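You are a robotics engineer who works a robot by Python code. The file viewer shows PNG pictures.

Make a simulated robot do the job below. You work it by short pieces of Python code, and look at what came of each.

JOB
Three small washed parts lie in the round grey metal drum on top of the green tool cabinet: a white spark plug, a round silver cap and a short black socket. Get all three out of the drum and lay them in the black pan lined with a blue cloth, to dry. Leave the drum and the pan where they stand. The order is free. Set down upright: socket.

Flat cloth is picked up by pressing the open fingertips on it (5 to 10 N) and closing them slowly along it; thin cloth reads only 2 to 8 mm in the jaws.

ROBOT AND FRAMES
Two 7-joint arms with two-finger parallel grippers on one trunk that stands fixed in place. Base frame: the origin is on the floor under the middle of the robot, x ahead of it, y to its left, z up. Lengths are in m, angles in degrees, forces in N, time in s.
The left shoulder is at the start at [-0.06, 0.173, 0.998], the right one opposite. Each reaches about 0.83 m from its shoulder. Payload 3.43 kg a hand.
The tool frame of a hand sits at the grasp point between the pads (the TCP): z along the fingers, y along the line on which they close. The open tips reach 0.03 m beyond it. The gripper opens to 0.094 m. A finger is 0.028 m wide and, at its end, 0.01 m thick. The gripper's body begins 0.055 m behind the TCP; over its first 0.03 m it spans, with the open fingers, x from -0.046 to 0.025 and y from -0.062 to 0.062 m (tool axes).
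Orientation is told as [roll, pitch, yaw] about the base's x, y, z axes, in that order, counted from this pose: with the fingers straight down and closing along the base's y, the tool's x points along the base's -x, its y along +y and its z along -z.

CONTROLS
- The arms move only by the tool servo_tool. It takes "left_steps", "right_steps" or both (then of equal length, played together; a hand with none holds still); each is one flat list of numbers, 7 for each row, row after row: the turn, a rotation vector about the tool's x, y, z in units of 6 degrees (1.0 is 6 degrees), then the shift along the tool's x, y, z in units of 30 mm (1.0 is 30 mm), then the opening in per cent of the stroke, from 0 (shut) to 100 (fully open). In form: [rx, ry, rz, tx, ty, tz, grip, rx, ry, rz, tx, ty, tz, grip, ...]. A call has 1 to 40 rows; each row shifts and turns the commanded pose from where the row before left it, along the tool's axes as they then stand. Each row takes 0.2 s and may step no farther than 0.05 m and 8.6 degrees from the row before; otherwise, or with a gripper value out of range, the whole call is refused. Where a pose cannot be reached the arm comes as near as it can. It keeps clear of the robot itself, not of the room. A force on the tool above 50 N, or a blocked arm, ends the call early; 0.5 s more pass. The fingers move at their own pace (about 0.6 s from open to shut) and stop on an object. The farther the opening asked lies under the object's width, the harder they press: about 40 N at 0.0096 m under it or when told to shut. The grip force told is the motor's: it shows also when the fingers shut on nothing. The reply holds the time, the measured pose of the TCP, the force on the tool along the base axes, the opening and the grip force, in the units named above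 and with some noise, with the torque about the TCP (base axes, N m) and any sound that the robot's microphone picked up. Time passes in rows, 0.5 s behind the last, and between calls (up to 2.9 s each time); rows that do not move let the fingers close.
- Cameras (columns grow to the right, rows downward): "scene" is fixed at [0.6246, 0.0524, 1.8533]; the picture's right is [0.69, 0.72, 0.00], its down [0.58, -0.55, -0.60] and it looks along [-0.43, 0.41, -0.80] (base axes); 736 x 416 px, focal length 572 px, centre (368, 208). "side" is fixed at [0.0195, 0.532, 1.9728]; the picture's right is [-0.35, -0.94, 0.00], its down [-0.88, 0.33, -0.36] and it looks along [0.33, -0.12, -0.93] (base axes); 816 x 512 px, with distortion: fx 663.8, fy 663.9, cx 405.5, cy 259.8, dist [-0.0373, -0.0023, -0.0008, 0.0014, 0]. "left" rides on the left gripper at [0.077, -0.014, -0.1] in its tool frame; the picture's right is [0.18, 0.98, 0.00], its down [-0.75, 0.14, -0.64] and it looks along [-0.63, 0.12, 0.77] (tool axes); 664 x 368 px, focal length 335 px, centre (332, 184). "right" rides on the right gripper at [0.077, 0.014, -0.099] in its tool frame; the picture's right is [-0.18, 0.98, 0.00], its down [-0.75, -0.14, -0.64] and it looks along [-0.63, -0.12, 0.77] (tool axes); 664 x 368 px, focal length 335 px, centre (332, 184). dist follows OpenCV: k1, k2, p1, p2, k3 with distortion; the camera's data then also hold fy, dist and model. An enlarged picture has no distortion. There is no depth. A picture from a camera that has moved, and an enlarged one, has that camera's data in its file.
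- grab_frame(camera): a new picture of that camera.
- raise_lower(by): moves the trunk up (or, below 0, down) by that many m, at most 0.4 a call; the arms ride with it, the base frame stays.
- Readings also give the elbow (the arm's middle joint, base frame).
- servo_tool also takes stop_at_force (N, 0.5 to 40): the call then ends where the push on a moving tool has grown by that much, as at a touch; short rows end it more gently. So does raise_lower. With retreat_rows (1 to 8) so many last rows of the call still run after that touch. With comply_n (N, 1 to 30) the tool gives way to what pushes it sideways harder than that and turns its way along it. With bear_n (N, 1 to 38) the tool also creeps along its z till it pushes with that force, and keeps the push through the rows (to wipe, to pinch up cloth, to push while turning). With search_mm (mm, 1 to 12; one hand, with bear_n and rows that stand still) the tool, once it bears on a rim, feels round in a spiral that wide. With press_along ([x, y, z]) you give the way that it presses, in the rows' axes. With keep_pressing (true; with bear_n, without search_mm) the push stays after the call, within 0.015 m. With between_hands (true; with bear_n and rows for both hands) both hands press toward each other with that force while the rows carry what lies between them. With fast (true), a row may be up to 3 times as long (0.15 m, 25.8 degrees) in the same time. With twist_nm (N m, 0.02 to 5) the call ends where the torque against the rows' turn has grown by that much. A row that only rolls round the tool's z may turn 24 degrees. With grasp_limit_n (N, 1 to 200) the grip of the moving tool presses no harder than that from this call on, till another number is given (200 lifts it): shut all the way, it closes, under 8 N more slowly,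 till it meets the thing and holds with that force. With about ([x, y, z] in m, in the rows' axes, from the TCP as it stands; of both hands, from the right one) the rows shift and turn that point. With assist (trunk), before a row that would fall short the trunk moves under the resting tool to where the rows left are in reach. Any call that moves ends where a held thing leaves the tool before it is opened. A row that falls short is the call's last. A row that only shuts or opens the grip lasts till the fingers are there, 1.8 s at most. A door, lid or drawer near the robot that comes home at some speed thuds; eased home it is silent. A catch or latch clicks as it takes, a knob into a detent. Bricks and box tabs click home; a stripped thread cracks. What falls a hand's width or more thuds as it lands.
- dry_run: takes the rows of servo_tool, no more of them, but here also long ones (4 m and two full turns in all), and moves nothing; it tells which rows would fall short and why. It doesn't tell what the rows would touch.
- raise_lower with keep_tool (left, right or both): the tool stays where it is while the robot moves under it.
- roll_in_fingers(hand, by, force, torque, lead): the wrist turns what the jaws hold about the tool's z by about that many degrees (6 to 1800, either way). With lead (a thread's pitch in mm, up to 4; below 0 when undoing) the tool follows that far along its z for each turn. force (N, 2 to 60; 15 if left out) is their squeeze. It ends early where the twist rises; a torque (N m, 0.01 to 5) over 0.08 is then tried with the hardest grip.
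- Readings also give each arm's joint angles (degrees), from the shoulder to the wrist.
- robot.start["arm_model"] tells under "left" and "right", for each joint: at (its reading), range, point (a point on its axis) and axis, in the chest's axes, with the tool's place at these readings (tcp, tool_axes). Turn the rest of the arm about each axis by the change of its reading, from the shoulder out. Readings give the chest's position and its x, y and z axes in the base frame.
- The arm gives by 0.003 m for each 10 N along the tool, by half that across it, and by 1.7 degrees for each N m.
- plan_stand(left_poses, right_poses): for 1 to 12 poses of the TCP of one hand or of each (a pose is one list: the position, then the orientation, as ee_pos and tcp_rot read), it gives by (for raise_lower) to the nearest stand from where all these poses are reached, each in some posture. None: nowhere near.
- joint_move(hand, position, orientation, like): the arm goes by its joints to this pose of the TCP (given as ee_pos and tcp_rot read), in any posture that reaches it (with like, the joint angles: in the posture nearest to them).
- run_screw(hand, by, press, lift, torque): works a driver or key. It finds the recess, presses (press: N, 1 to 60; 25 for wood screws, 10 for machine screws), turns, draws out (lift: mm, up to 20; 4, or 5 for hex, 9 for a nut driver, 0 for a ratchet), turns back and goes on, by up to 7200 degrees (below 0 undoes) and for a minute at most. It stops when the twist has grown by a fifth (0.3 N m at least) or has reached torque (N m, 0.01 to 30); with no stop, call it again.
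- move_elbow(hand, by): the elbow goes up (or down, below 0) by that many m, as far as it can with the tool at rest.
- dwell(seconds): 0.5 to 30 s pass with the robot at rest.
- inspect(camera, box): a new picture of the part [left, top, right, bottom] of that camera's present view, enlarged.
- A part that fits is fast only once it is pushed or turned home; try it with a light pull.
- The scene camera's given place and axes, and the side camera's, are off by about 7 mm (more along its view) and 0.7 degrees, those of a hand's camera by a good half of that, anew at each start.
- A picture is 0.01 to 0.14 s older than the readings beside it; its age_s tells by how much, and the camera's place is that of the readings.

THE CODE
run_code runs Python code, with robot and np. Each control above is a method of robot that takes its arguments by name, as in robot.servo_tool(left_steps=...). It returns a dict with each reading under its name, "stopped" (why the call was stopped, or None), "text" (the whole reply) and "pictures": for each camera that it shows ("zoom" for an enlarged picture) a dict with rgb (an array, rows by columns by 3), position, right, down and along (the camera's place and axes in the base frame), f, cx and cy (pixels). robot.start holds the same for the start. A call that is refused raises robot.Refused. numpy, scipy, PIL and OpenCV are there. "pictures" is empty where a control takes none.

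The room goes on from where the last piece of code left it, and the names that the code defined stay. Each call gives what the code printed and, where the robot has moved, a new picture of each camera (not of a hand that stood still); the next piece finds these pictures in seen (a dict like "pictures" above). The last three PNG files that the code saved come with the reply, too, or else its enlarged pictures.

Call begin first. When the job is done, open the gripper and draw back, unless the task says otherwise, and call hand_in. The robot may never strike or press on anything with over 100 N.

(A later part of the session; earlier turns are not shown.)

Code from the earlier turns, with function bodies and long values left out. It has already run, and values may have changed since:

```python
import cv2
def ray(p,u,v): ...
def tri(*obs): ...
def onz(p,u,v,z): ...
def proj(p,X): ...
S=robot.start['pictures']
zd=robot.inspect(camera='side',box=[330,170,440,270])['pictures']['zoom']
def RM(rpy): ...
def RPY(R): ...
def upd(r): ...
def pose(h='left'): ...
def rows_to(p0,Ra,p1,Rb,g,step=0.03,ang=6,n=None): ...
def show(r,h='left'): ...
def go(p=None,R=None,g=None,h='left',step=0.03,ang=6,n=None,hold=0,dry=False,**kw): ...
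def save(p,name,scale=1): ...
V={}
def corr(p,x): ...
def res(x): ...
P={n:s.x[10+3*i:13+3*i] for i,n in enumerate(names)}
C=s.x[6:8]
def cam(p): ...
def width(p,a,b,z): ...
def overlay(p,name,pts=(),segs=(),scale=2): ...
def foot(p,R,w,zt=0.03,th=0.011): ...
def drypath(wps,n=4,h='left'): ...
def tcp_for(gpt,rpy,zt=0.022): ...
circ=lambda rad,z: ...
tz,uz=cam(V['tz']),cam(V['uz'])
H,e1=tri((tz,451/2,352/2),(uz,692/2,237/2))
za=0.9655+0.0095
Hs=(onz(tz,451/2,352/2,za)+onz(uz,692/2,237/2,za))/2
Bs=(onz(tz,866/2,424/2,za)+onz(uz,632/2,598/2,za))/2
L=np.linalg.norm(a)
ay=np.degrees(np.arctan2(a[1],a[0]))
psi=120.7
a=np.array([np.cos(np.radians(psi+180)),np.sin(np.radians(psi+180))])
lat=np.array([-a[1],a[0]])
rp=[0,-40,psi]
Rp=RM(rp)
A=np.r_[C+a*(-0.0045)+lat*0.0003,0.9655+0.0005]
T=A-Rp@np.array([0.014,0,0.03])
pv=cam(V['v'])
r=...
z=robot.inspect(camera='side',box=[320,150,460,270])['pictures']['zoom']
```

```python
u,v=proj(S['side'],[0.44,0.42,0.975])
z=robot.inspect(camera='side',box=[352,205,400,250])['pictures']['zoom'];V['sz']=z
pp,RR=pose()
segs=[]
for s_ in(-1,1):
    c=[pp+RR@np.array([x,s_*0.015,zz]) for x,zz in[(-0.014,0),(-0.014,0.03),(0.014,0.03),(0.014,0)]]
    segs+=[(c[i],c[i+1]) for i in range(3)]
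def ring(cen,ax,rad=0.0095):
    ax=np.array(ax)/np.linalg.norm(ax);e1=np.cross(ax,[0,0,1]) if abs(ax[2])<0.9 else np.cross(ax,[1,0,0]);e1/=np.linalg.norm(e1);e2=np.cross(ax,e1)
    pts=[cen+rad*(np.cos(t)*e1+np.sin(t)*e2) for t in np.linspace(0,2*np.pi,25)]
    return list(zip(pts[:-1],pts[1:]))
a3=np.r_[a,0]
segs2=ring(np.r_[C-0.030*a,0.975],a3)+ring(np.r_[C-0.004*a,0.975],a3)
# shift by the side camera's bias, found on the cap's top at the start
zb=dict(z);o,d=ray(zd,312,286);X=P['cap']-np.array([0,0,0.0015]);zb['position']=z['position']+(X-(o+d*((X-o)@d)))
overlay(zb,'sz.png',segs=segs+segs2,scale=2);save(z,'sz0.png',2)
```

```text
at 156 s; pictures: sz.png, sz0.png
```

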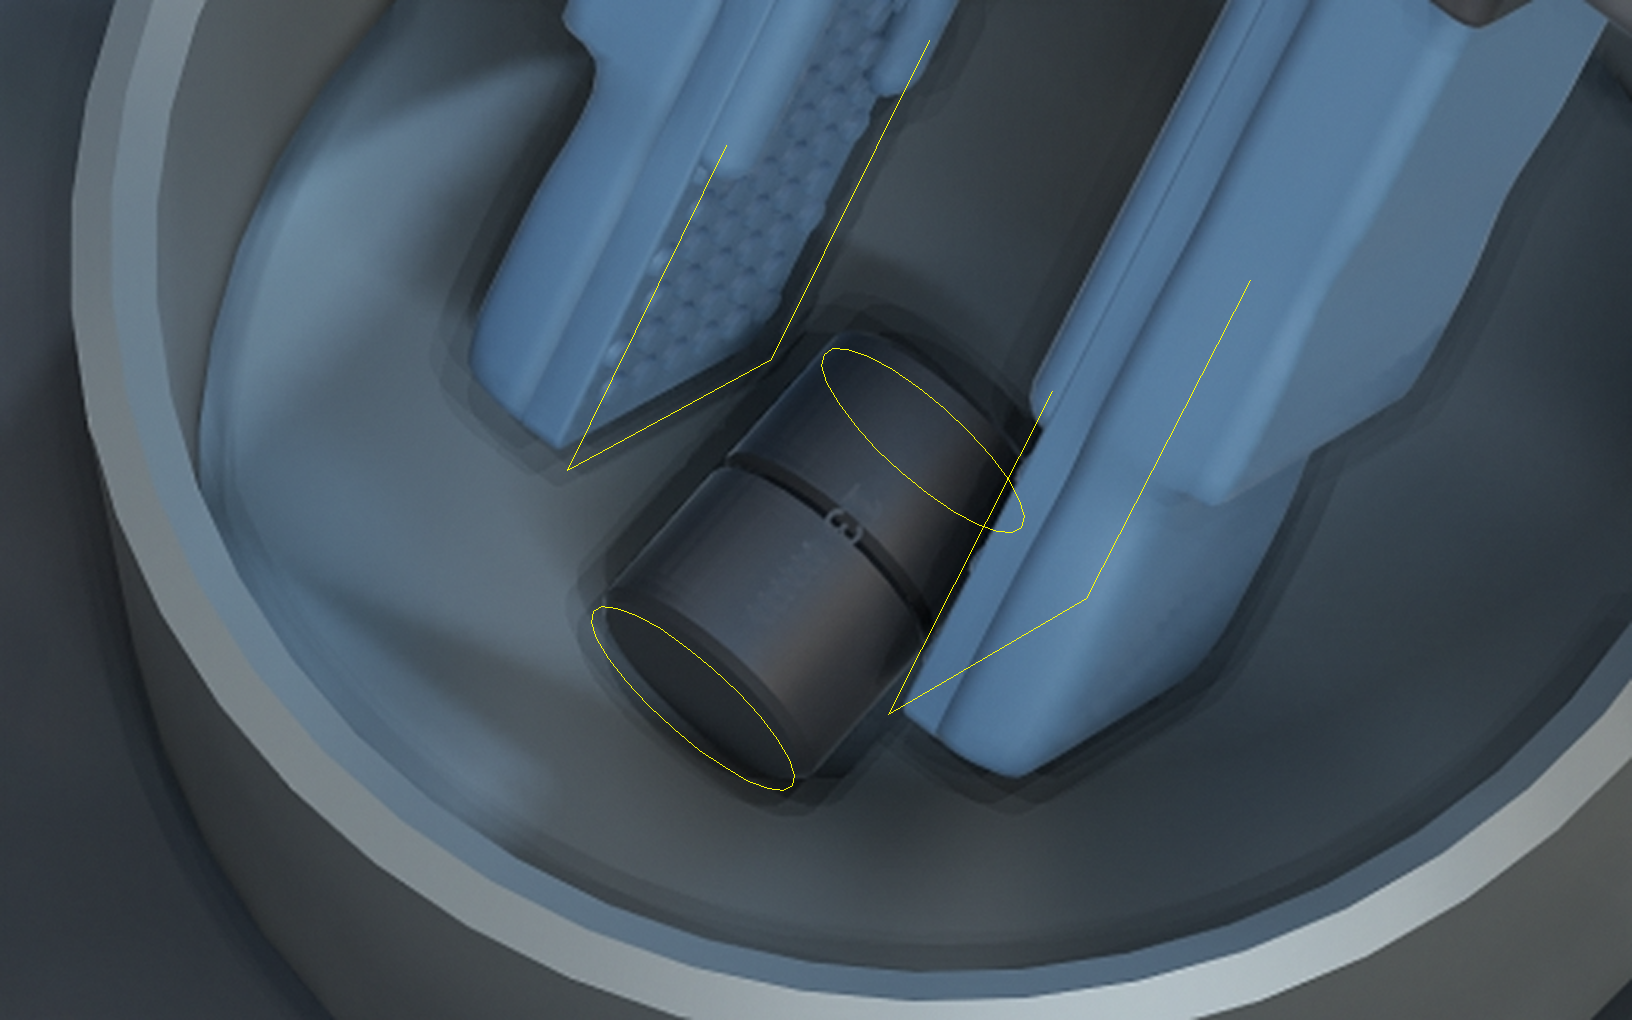

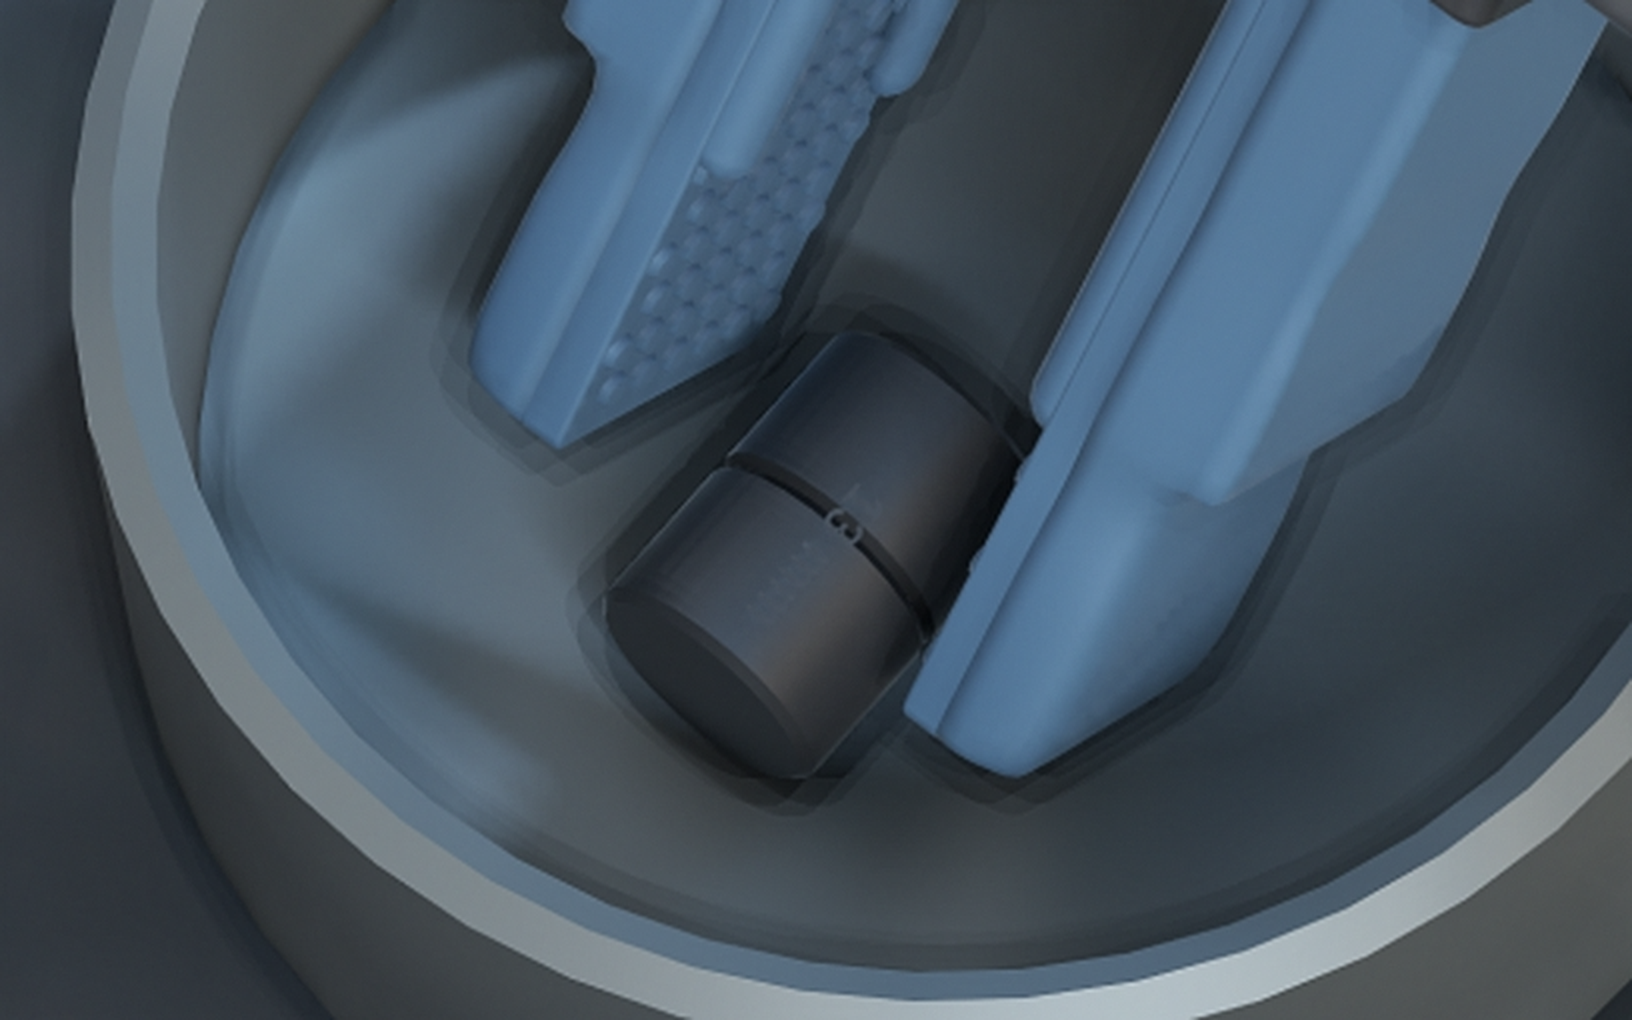

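```python
pp,RR=pose()
T2=np.r_[C+a*0.0029+lat*0.0003,0.9985]
r=go(T2,rp,n=3,hold=2)
r=go(g=0,hold=5,grasp_limit_n=25)
pick=pose()
if 0.015<r['left_grip_width']<0.021:
    r=go(T2+[0,0,0.03],rp,step=0.004)
    r=go(T2+[0,0,0.11],rp,step=0.01,hold=2)
    V['x']=robot.grab_frame(camera='left')['pictures']['left']
    V['xz']=robot.inspect(camera='left',box=[270,80,400,200])['pictures']['zoom'];save(V['xz'],'xz.png',2)
```

```text
stopped None | pos [0.4479, 0.4022, 0.9984] rot [0.5, -40.0, 120.5] F [-0.5, -0.9, 0.5] M [0.03, -0.01, 0.02] w 0.03 gf 0.0 q [-21.0, 52.5, -58.2, 65.2, -14.3, 77.1, 106.2]
   > left joints allow a turn about the tool's z of: [300.0, 0.0]
stopped None | pos [0.4478, 0.4021, 0.9984] rot [0.5, -40.0, 120.6] F [0.0, 0.4, -0.2] M [0.0, -0.02, 0.0] w 0.0185 gf 22.8 q [-21.0, 52.5, -58.2, 65.2, -14.3, 77.1, 106.2]
   > left joints allow a turn about the tool's z of: [300.0, 0.0]
stopped None | pos [0.4476, 0.4, 1.0282] rot [-0.2, -40.1, 121.0] F [0.1, -0.7, 0.0] M [-0.01, 0.04, 0.04] w 0.0185 gf 23.0 q [-22.1, 50.6, -59.1, 62.9, -15.1, 80.5, 104.8]
   > left joints allow a turn about the tool's z of: [290.0, -10.0]
stopped None | pos [0.4489, 0.4007, 1.1105] rot [-0.1, -40.0, 120.5] F [-0.2, 0.5, 0.0] M [0.01, -0.03, -0.01] w 0.0185 gf 22.6 q [-21.8, 47.2, -60.1, 51.4, -16.6, 92.0, 98.3]
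   > left joints allow a turn about the tool's z of: [280.0, -60.0]
at 163 s; pictures: scene, left, side, xz.png
```

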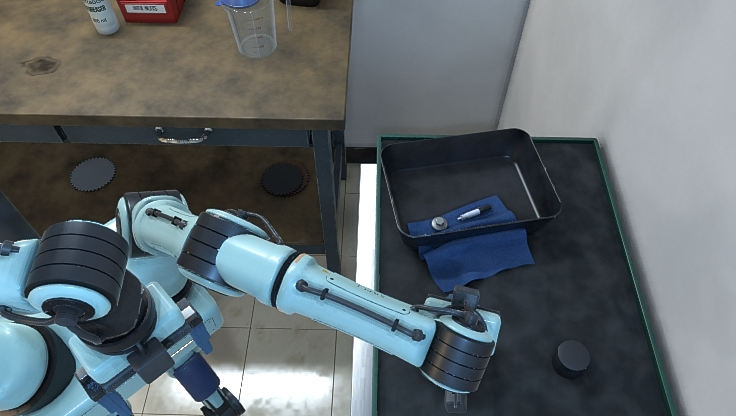

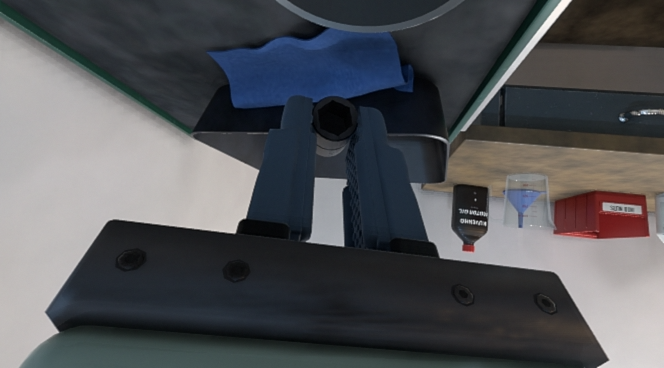

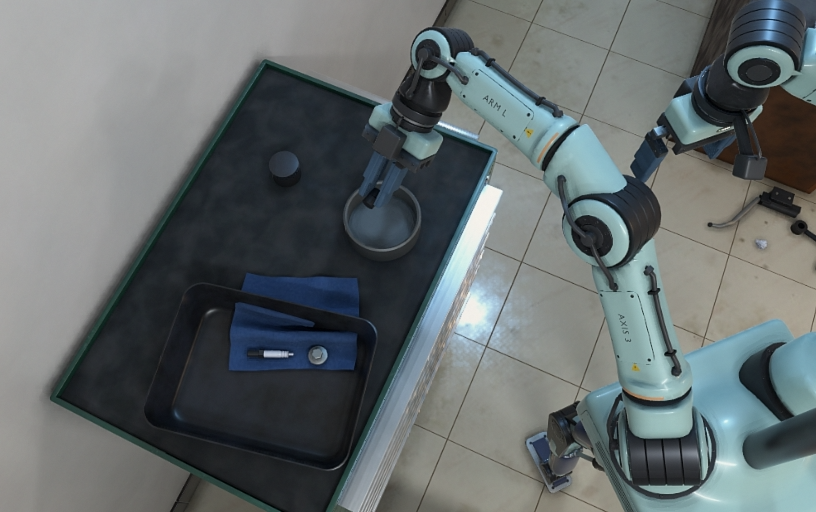

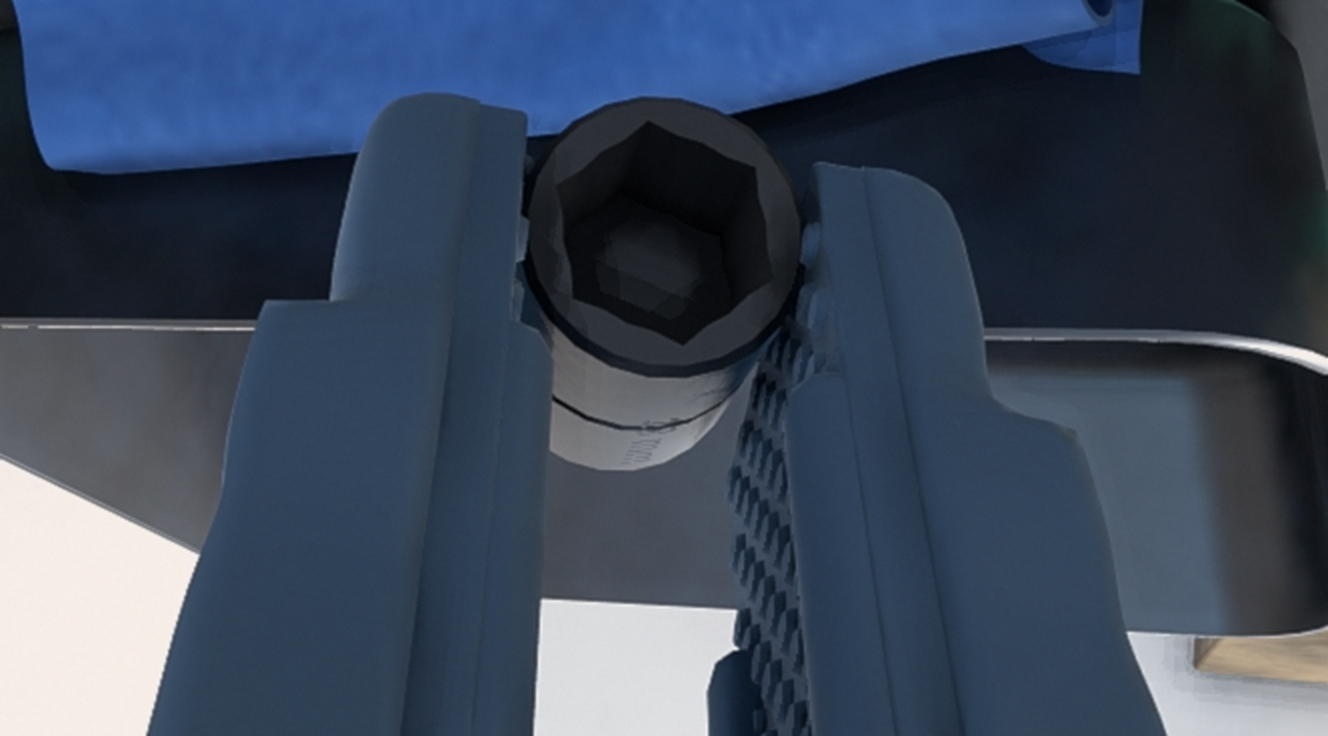

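```python
pk,Rk=pick
ax_t=Rk.T@a3; bot_t=Rk.T@(np.r_[C-0.0292*a,0.975]-pk); bot_t[1]=0; ax_t[1]=0
print(ax_t,bot_t)
pp,RR=pose()
overlay(cam(V['xz']),'xz.png',segs=ring(pp+RR@bot_t,RR@ax_t)+ring(pp+RR@(bot_t+0.013*ax_t),RR@ax_t)+ring(pp+RR@(bot_t+0.026*ax_t),RR@ax_t))
rq=[0,50,235];Rq=RM(rq);print(Rq@ax_t)
spot=np.array([0.278,0.700,0.963])
TP=spot-Rq@bot_t;print(TP)
txt=drypath([([0.36,0.52,1.15],[0,10,170]),(TP+[0,0,0.12],rq),(TP,rq)],n=10);print(txt)
if 'every row' in txt:
    r=go([0.36,0.52,1.15],[0,10,170],ang=4,step=0.015)
    r=go(TP+[0,0,0.12],rq,ang=4,step=0.015,hold=2);print(r['left_elbow'])
```

```text
[ 0.76604328  0.         -0.64277739] [-0.00875436  0.          0.03790019]
[4.06197206e-06 5.80109731e-06 9.99992535e-01]
[0.26457485 0.6808269  0.994068  ]
every row is in reach
stopped None | pos [0.3582, 0.5203, 1.1486] rot [0.1, 10.1, 170.5] F [-1.3, 0.9, -1.1] M [0.0, -0.02, -0.02] w 0.0185 gf 23.0 q [-1.2, 21.3, -57.8, 58.4, 18.0, 85.8, 119.2]
   > left joints allow a turn about the tool's z of: [300.0, -60.0]
stopped None | pos [0.2655, 0.681, 1.1162] rot [-0.7, 50.2, -126.1] F [0.6, 0.7, 0.2] M [-0.02, 0.02, -0.01] w 0.0185 gf 23.1 q [-12.1, 2.9, -71.9, 95.9, 9.3, 14.0, 164.0]
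   > left joints allow a turn about the tool's z of: [340.0, -50.0]
[0.0336, 0.3059, 1.3468]
at 171 s; pictures: scene, left, side, xz.png
```

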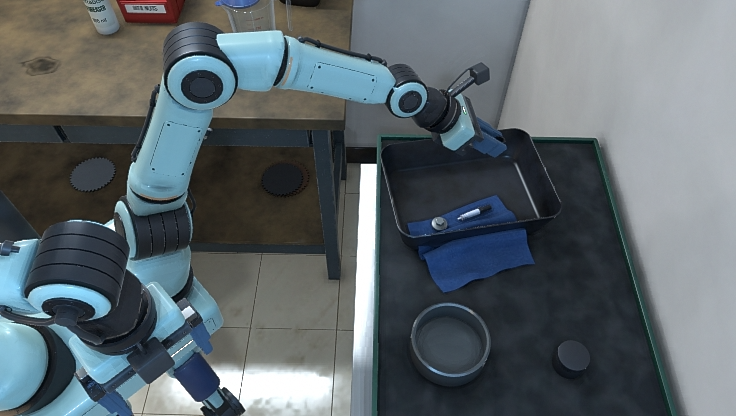

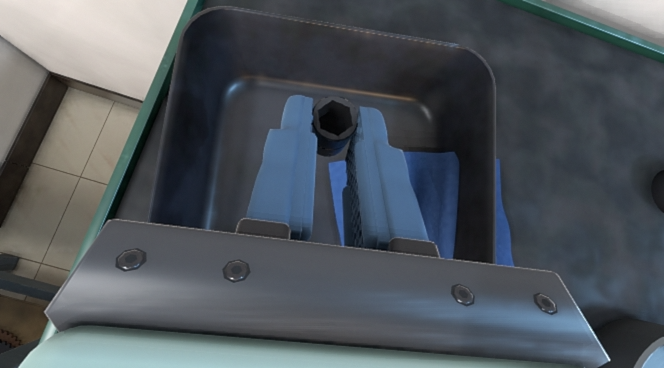

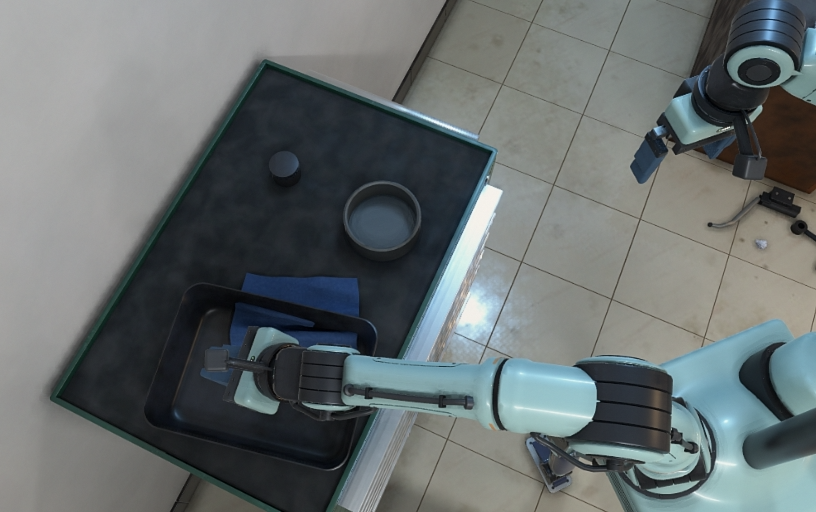

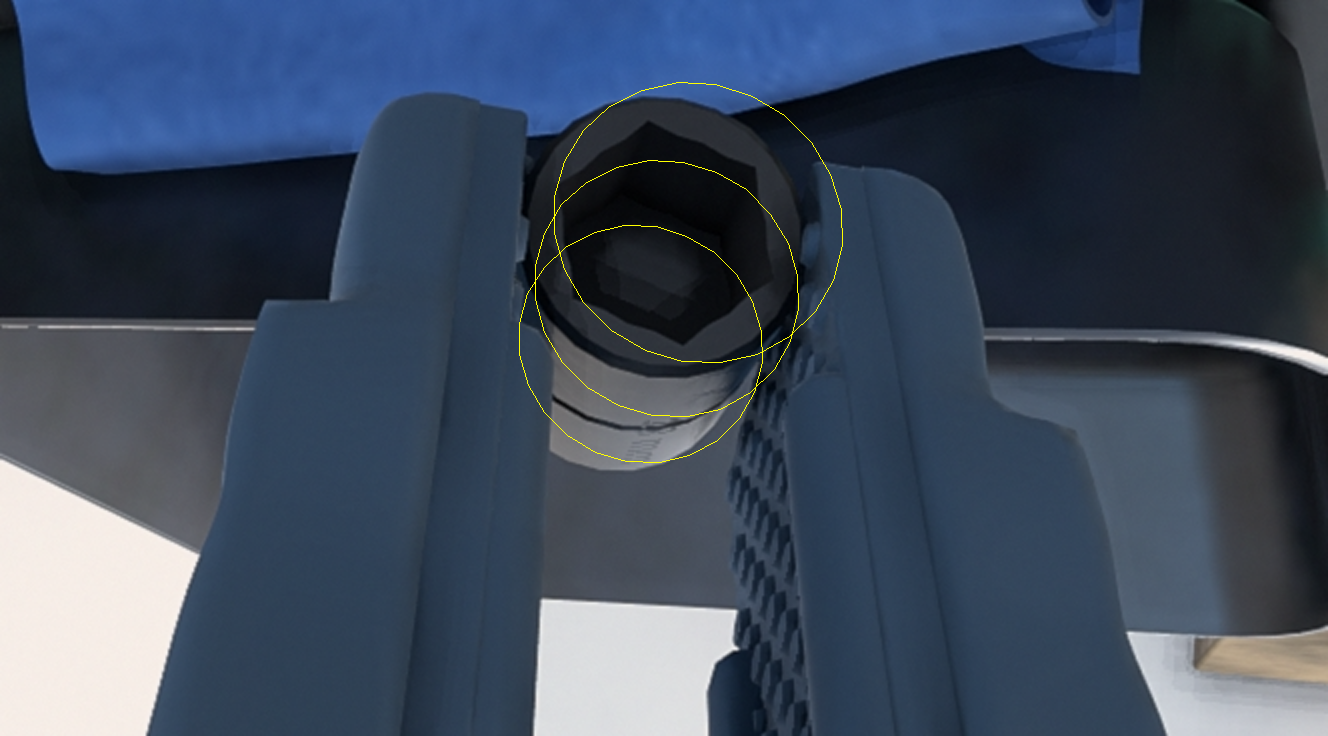

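```python
rq=[0,50,234];Rq=RM(rq);TP=spot-Rq@bot_t
go(TP,rq,step=0.006,dry=True)
r=go(TP+[0,0,0.07],rq,step=0.006,hold=1);print(r['left_elbow'])
r=go(TP+[0,0,0.03],rq,step=0.003,stop_at_force=3,hold=1);print(r['left_elbow'])
V['y']=robot.grab_frame(camera='left')['pictures']['left'];save(V['y'],'y.png',2)
z=robot.inspect(camera='scene',box=[370,90,580,250])['pictures']['zoom'];save(z,'sz.png',2)
```

```text
every row is in reach
stopped None | pos [0.2652, 0.6797, 1.0633] rot [0.1, 49.9, -125.4] F [-0.1, -0.1, -1.0] M [-0.01, 0.0, -0.01] w 0.0185 gf 22.5 q [17.9, 6.0, -43.9, 101.2, 43.7, 7.0, 130.5]
   > left joints allow a turn about the tool's z of: [360.0, -70.0]
[0.0457, 0.3236, 1.3376]
stopped None | pos [0.266, 0.6812, 1.0233] rot [0.2, 49.7, -126.0] F [-0.2, -0.1, -1.2] M [-0.02, 0.03, 0.01] w 0.0185 gf 23.4 q [47.4, 8.5, -13.6, 103.1, 94.9, 3.7, 77.0]
   > left joints allow a turn about the tool's z of: [250.0, -160.0]
[0.0432, 0.3434, 1.3241]
at 177 s; pictures: scene, left, side, y.png, sz.png
```

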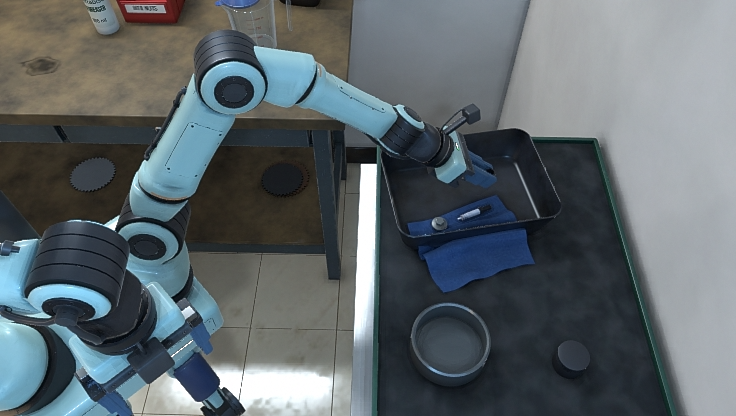

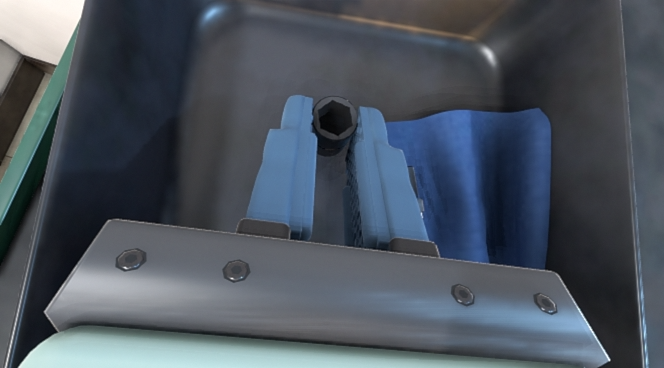

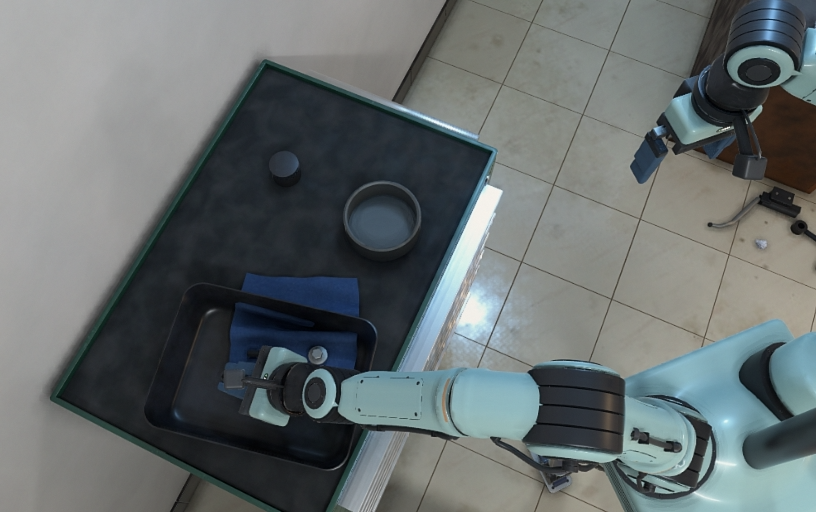

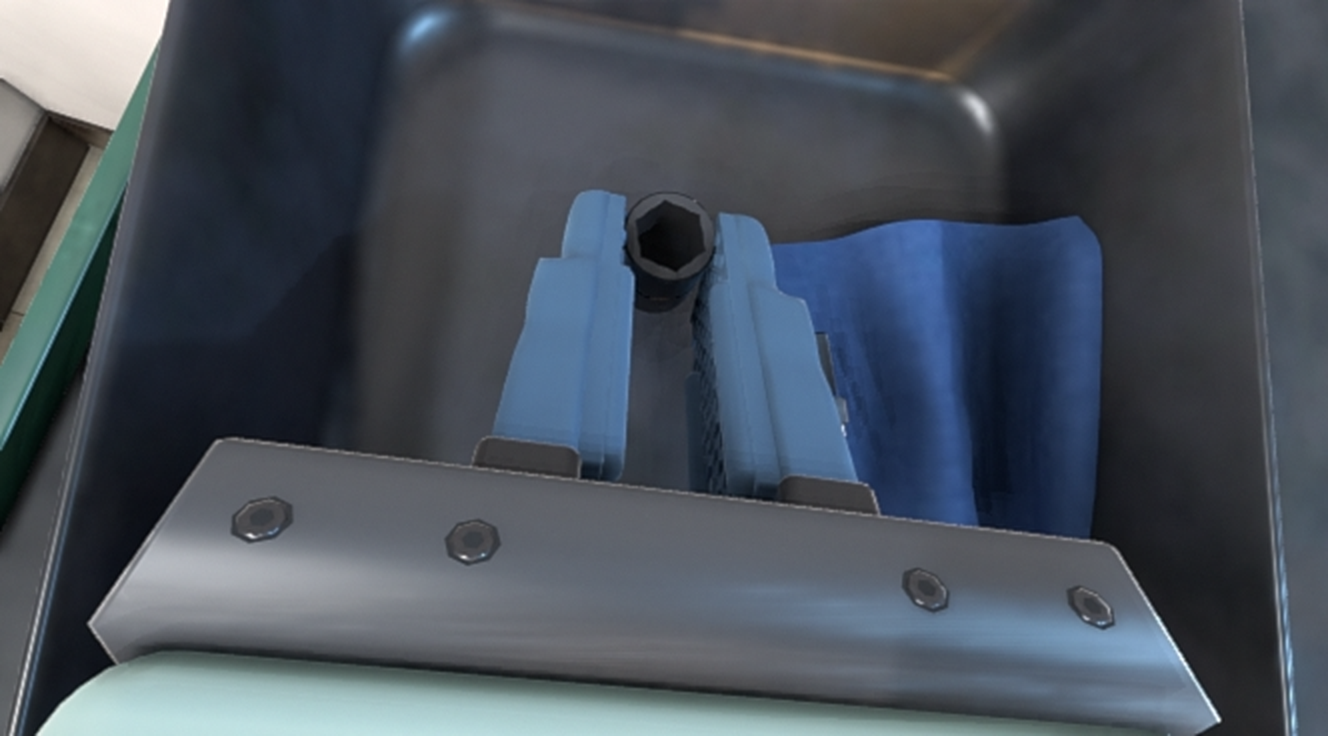

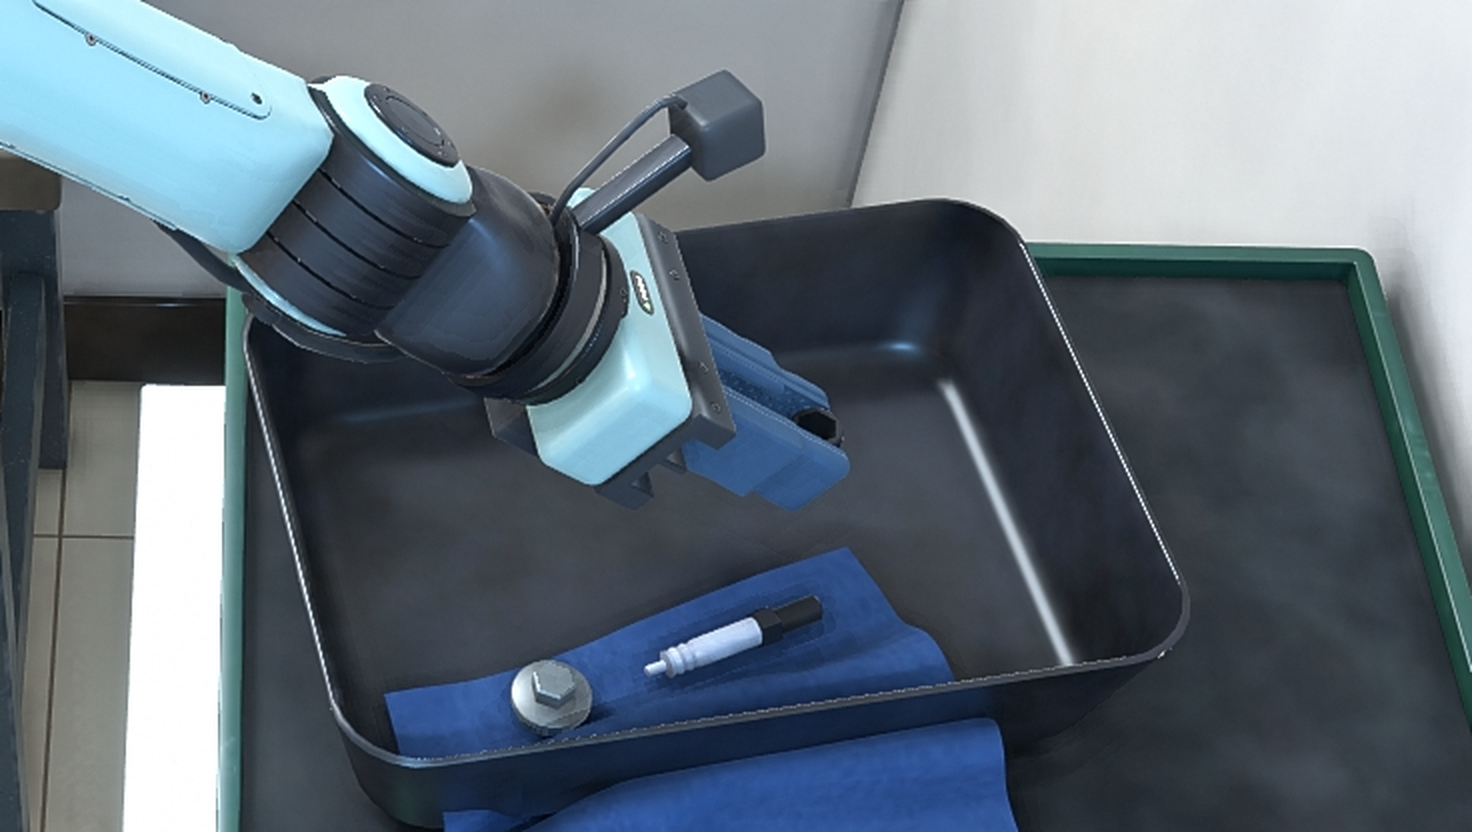

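```python
print('cloth corner now',onz(z,848/2,548/2,0.969),'at start',onz(S['scene'],498,197,0.969))
spot=np.array([0.274,0.714,0.963]);TP=spot-Rq@bot_t
r=go(TP+[0,0,0.025],rq,step=0.003,stop_at_force=3,hold=1)
if not r['stopped']:
    r=go(TP+[0,0,0.008],rq,step=0.002,stop_at_force=3,hold=1)
if not r['stopped']:
    r=go(TP+[0,0,-0.005],rq,step=0.001,stop_at_force=2.0)
print(TP)
r=upd(robot.dwell(seconds=0.6));show(r)
V['yz']=robot.inspect(camera='left',box=[270,80,400,200])['pictures']['zoom'];save(V['yz'],'yz.png',2)
u,v=proj(S['scene'],spot)
z=robot.inspect(camera='scene',box=[u-45,v-35,u+45,v+20])['pictures']['zoom'];save(z,'sz.png',2)
```

```text
cloth corner now [0.3003 0.7137 0.969 ] at start [0.3048 0.7126 0.969 ]
stopped None | pos [0.2609, 0.6951, 1.0205] rot [0.1, 49.9, -125.9] F [-0.9, 0.6, -0.3] M [-0.01, -0.02, -0.02] w 0.0185 gf 23.5 q [48.7, 10.1, -14.5, 101.2, 91.9, 5.8, 79.8]
   > left joints allow a turn about the tool's z of: [250.0, -170.0]
stopped None | pos [0.2588, 0.6958, 1.0006] rot [0.0, 49.9, -126.2] F [0.4, -0.7, -0.5] M [0.01, -0.05, 0.01] w 0.0185 gf 22.6 q [44.2, 12.5, -20.3, 102.0, 112.3, 8.2, 60.4]
   > left joints allow a turn about the tool's z of: [310.0, -170.0]
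stopped stopped in row 9 (left hand): the force on the tool changed by as much as was asked; the commanded pose now lies on the row's line, as far along as the tool got | pos [0.2599, 0.696, 0.9957] rot [0.2, 50.4, -126.0] F [0.3, -0.2, 0.5] M [0.0, 0.01, 0.01] w 0.0185 gf 23.1 q [41.3, 13.4, -24.1, 102.6, 119.2, 9.9, 54.3]
   > left joints allow a turn about the tool's z of: [310.0, -170.0]
   > stopped in row 9 (left hand): the force on the tool changed by as much as was asked; the commanded pose now lies on the row's line, as far along as the tool got
[0.26024228 0.69506412 0.994068  ]
stopped None | pos [0.2599, 0.696, 0.9957] rot [0.2, 50.4, -125.9] F [0.1, 0.0, -0.5] M [0.02, 0.03, -0.03] w 0.0185 gf 23.9 q [41.3, 13.4, -24.1, 102.6, 119.2, 9.9, 54.3]
at 184 s; pictures: scene, left, side, yz.png, sz.png
```

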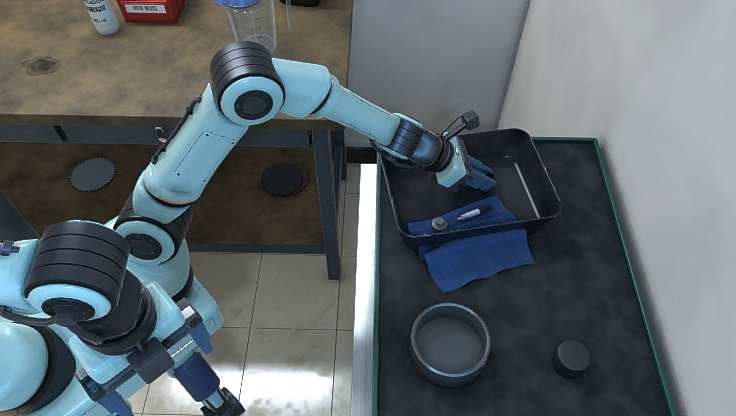

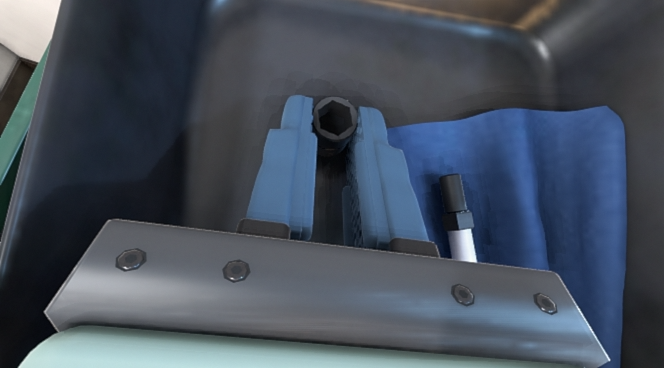

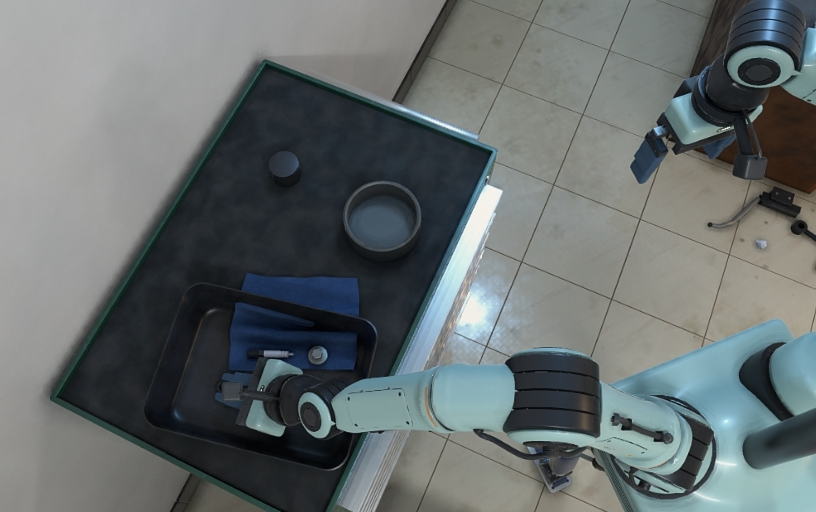

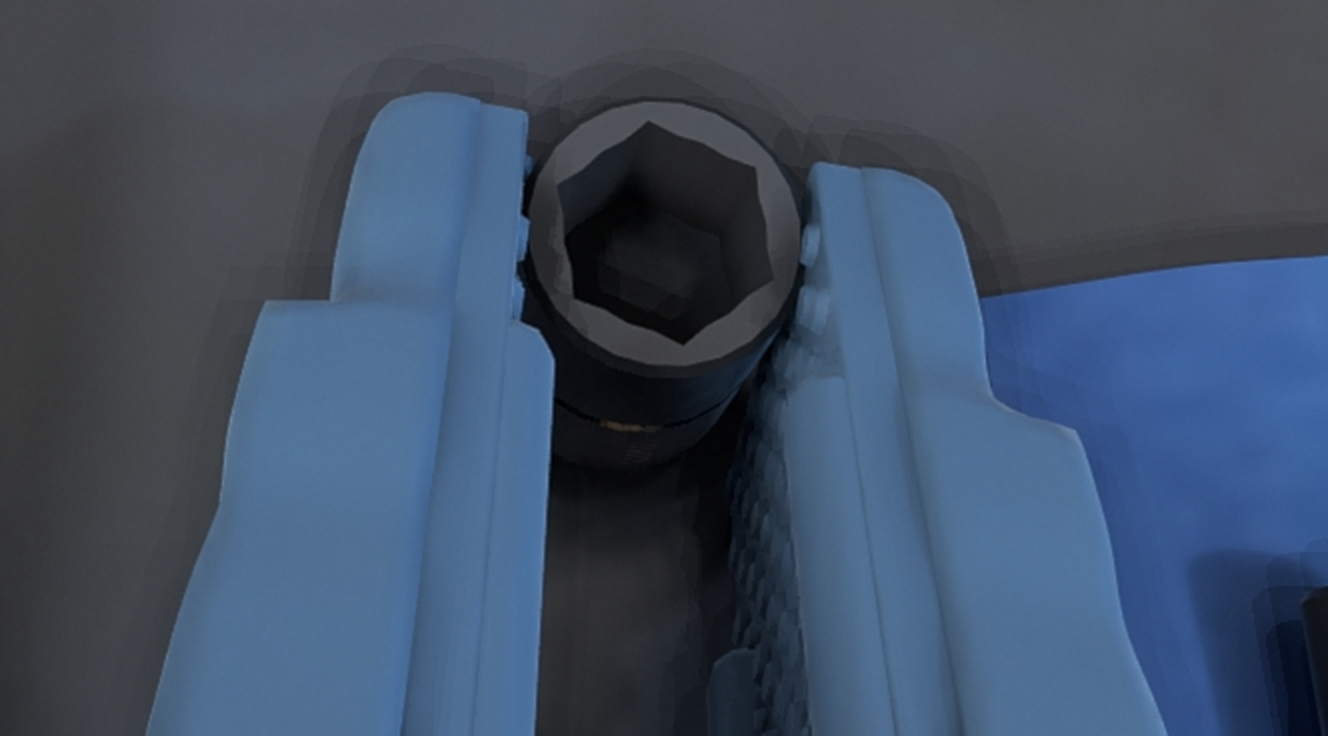

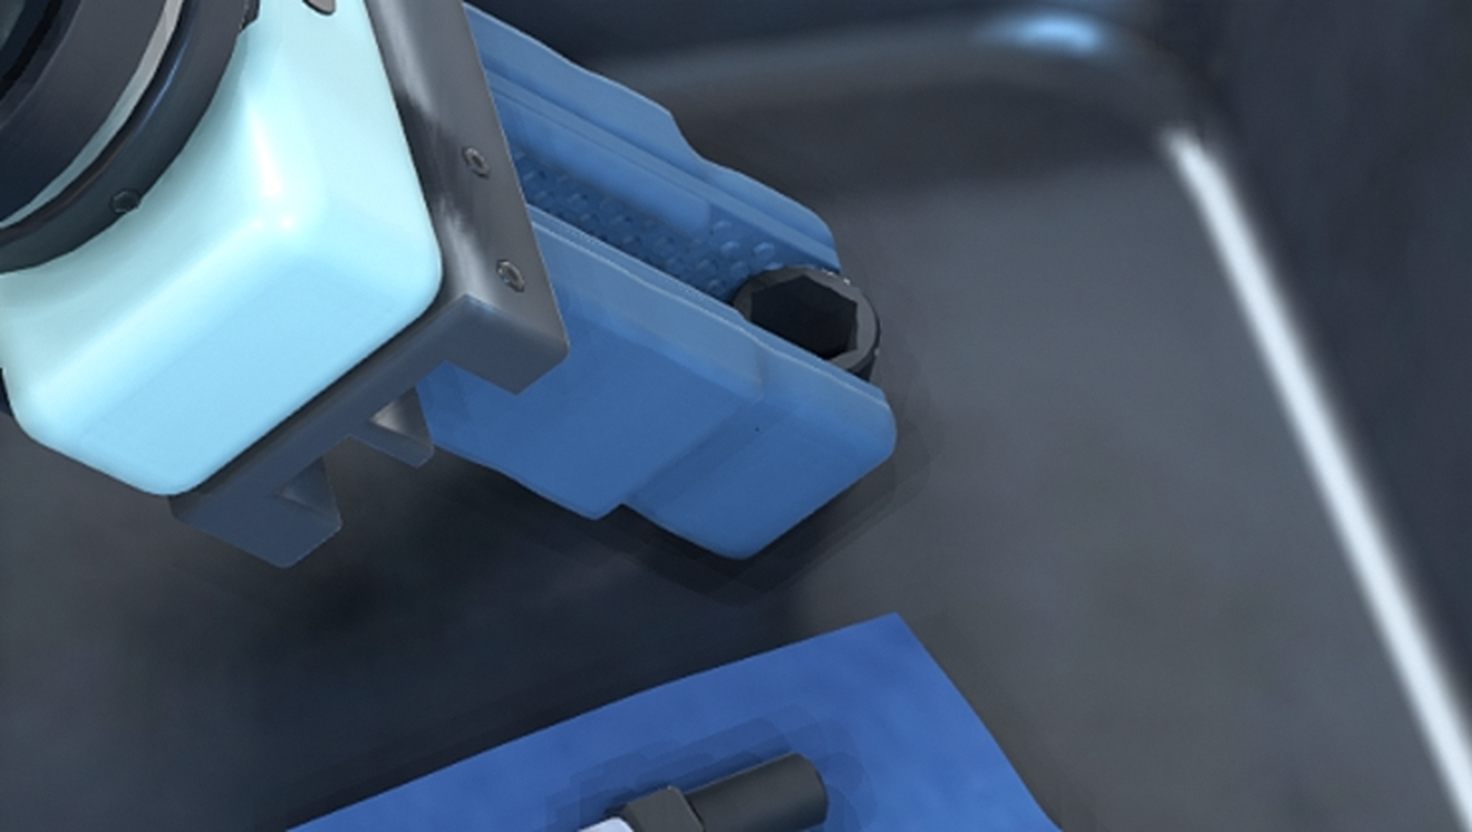

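```python
r=go(g=25,hold=4)
r=go(g=42,hold=4)
V['z1']=robot.grab_frame(camera='left')['pictures']['left'];save(V['z1'],'z1.png',2)
pp,RR=pose()
r=go(pp-Rq[:,2]*0.015+[0,0,0.015],rq,step=0.003)
r=go(pp-Rq[:,2]*0.02+[0,0,0.05],rq,step=0.005,hold=1)
```

```text
stopped None | pos [0.2599, 0.696, 0.9957] rot [0.2, 50.4, -125.9] F [-0.2, 0.0, -0.3] M [0.02, -0.03, 0.02] w 0.0233 gf 0.0 q [41.3, 13.4, -24.1, 102.6, 119.2, 9.9, 54.3]
   > left joints allow a turn about the tool's z of: [310.0, -170.0]
stopped None | pos [0.2599, 0.696, 0.9957] rot [0.2, 50.4, -125.9] F [-0.2, 0.2, 0.2] M [0.0, -0.01, 0.01] w 0.0396 gf 0.0 q [41.3, 13.4, -24.1, 102.6, 119.2, 9.9, 54.3]
   > left joints allow a turn about the tool's z of: [310.0, -170.0]
stopped None | pos [0.2537, 0.6859, 1.0196] rot [0.0, 49.9, -126.2] F [-0.3, 0.3, -1.0] M [-0.04, 0.0, 0.01] w 0.0396 gf 0.1 q [46.8, 8.5, -16.6, 103.9, 101.0, 6.2, 70.2]
   > left joints allow a turn about the tool's z of: [250.0, -170.0]
stopped None | pos [0.2472, 0.6837, 1.0608] rot [0.1, 49.8, -126.1] F [0.3, 0.2, 0.2] M [-0.02, 0.03, 0.0] w 0.0396 gf 0.1 q [33.4, 4.4, -29.8, 102.2, 50.2, 7.7, 121.3]
   > left joints allow a turn about the tool's z of: [360.0, -70.0]
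at 191 s; pictures: scene, left, side, z1.png
```

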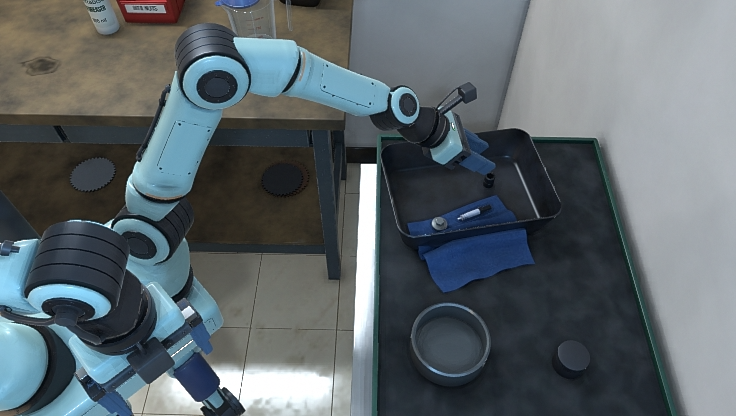

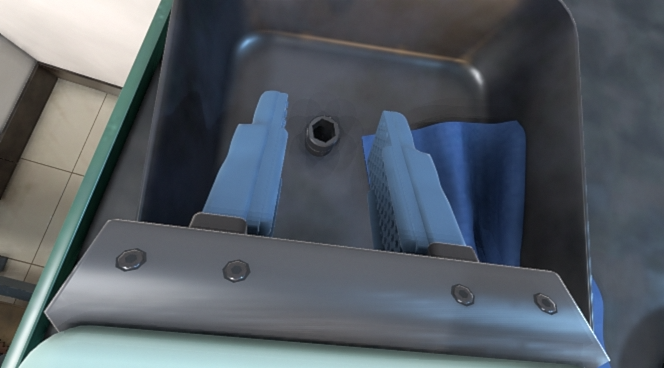

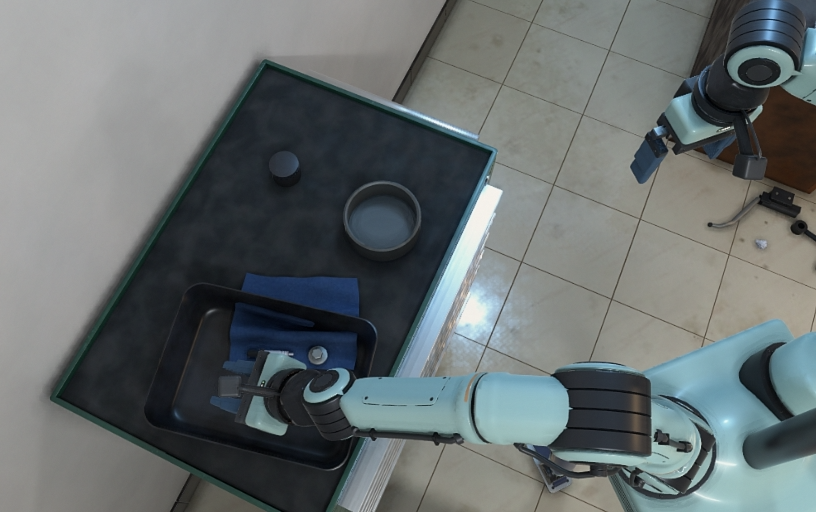

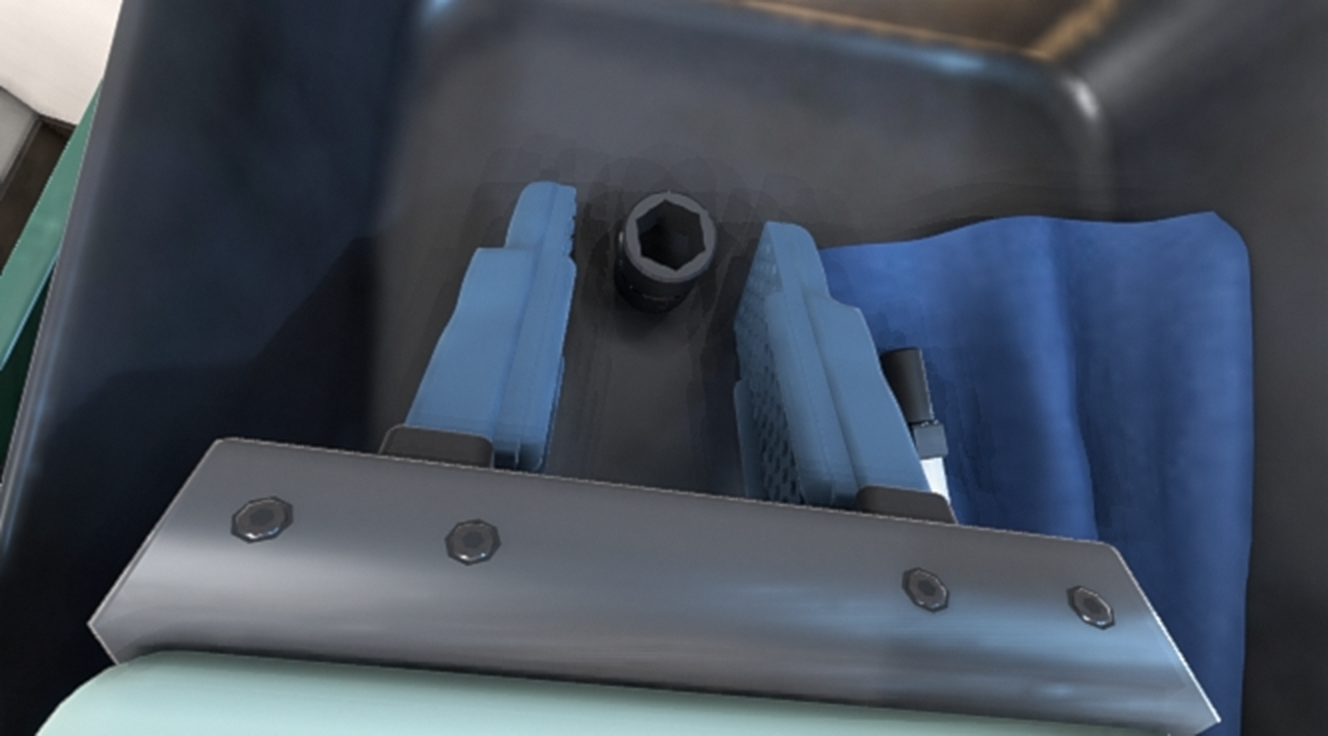

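```python
r=go([0.24,0.66,1.15],[0,45,228],step=0.012)
txt=drypath([([0.27,0.50,1.20],[0,10,130]),([0.25,0.35,1.25],[0,0,20])],n=12);print(txt)
if 'every row' in txt:
    r=go([0.27,0.50,1.20],[0,10,130],g=100,ang=5)
    r=go([0.25,0.35,1.25],[0,0,20],ang=5,hold=1)
z1=robot.inspect(camera='side',box=[130,250,400,490])['pictures']['zoom']
r=upd(robot.dwell(seconds=10))
z2=robot.inspect(camera='side',box=[130,250,400,490])['pictures']['zoom'];save(z2,'e1.png',1.5)
z3=robot.inspect(camera='scene',box=[400,155,540,245])['pictures']['zoom'];save(z3,'e2.png',2)
z4=robot.inspect(camera='side',box=[330,170,440,270])['pictures']['zoom'];save(z4,'e3.png',1)
print(np.abs(cv2.GaussianBlur(z1['rgb'].astype(float),(0,0),2)-cv2.GaussianBlur(z2['rgb'].astype(float),(0,0),2)).max())
```

```text
stopped None | pos [0.2423, 0.6604, 1.1475] rot [-0.6, 45.1, -132.2] F [0.6, 0.0, 0.7] M [0.01, 0.01, 0.0] w 0.0396 gf 0.0 q [22.8, -5.2, -34.4, 93.6, 1.9, 27.2, 162.9]
   > left joints allow a turn about the tool's z of: [360.0, -10.0]
every row is in reach
stopped None | pos [0.2706, 0.499, 1.2019] rot [0.0, 10.0, 130.1] F [-0.3, -0.4, -0.2] M [0.01, -0.01, 0.01] w 0.0938 gf 0.0 q [9.5, 4.3, -34.4, 64.3, 1.2, 95.8, 84.8]
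   > left joints allow a turn about the tool's z of: [250.0, -90.0]
stopped None | pos [0.248, 0.3509, 1.249] rot [0.1, -0.2, 19.9] F [0.0, 0.0, -0.1] M [0.03, -0.03, -0.05] w 0.0938 gf 0.1 q [-15.9, -11.9, -15.5, 82.4, -24.0, 103.0, 13.0]
   > left joints allow a turn about the tool's z of: [200.0, -160.0]
37.97311168972641
at 213 s; pictures: scene, left, side, e1.png, e2.png, e3.png
```

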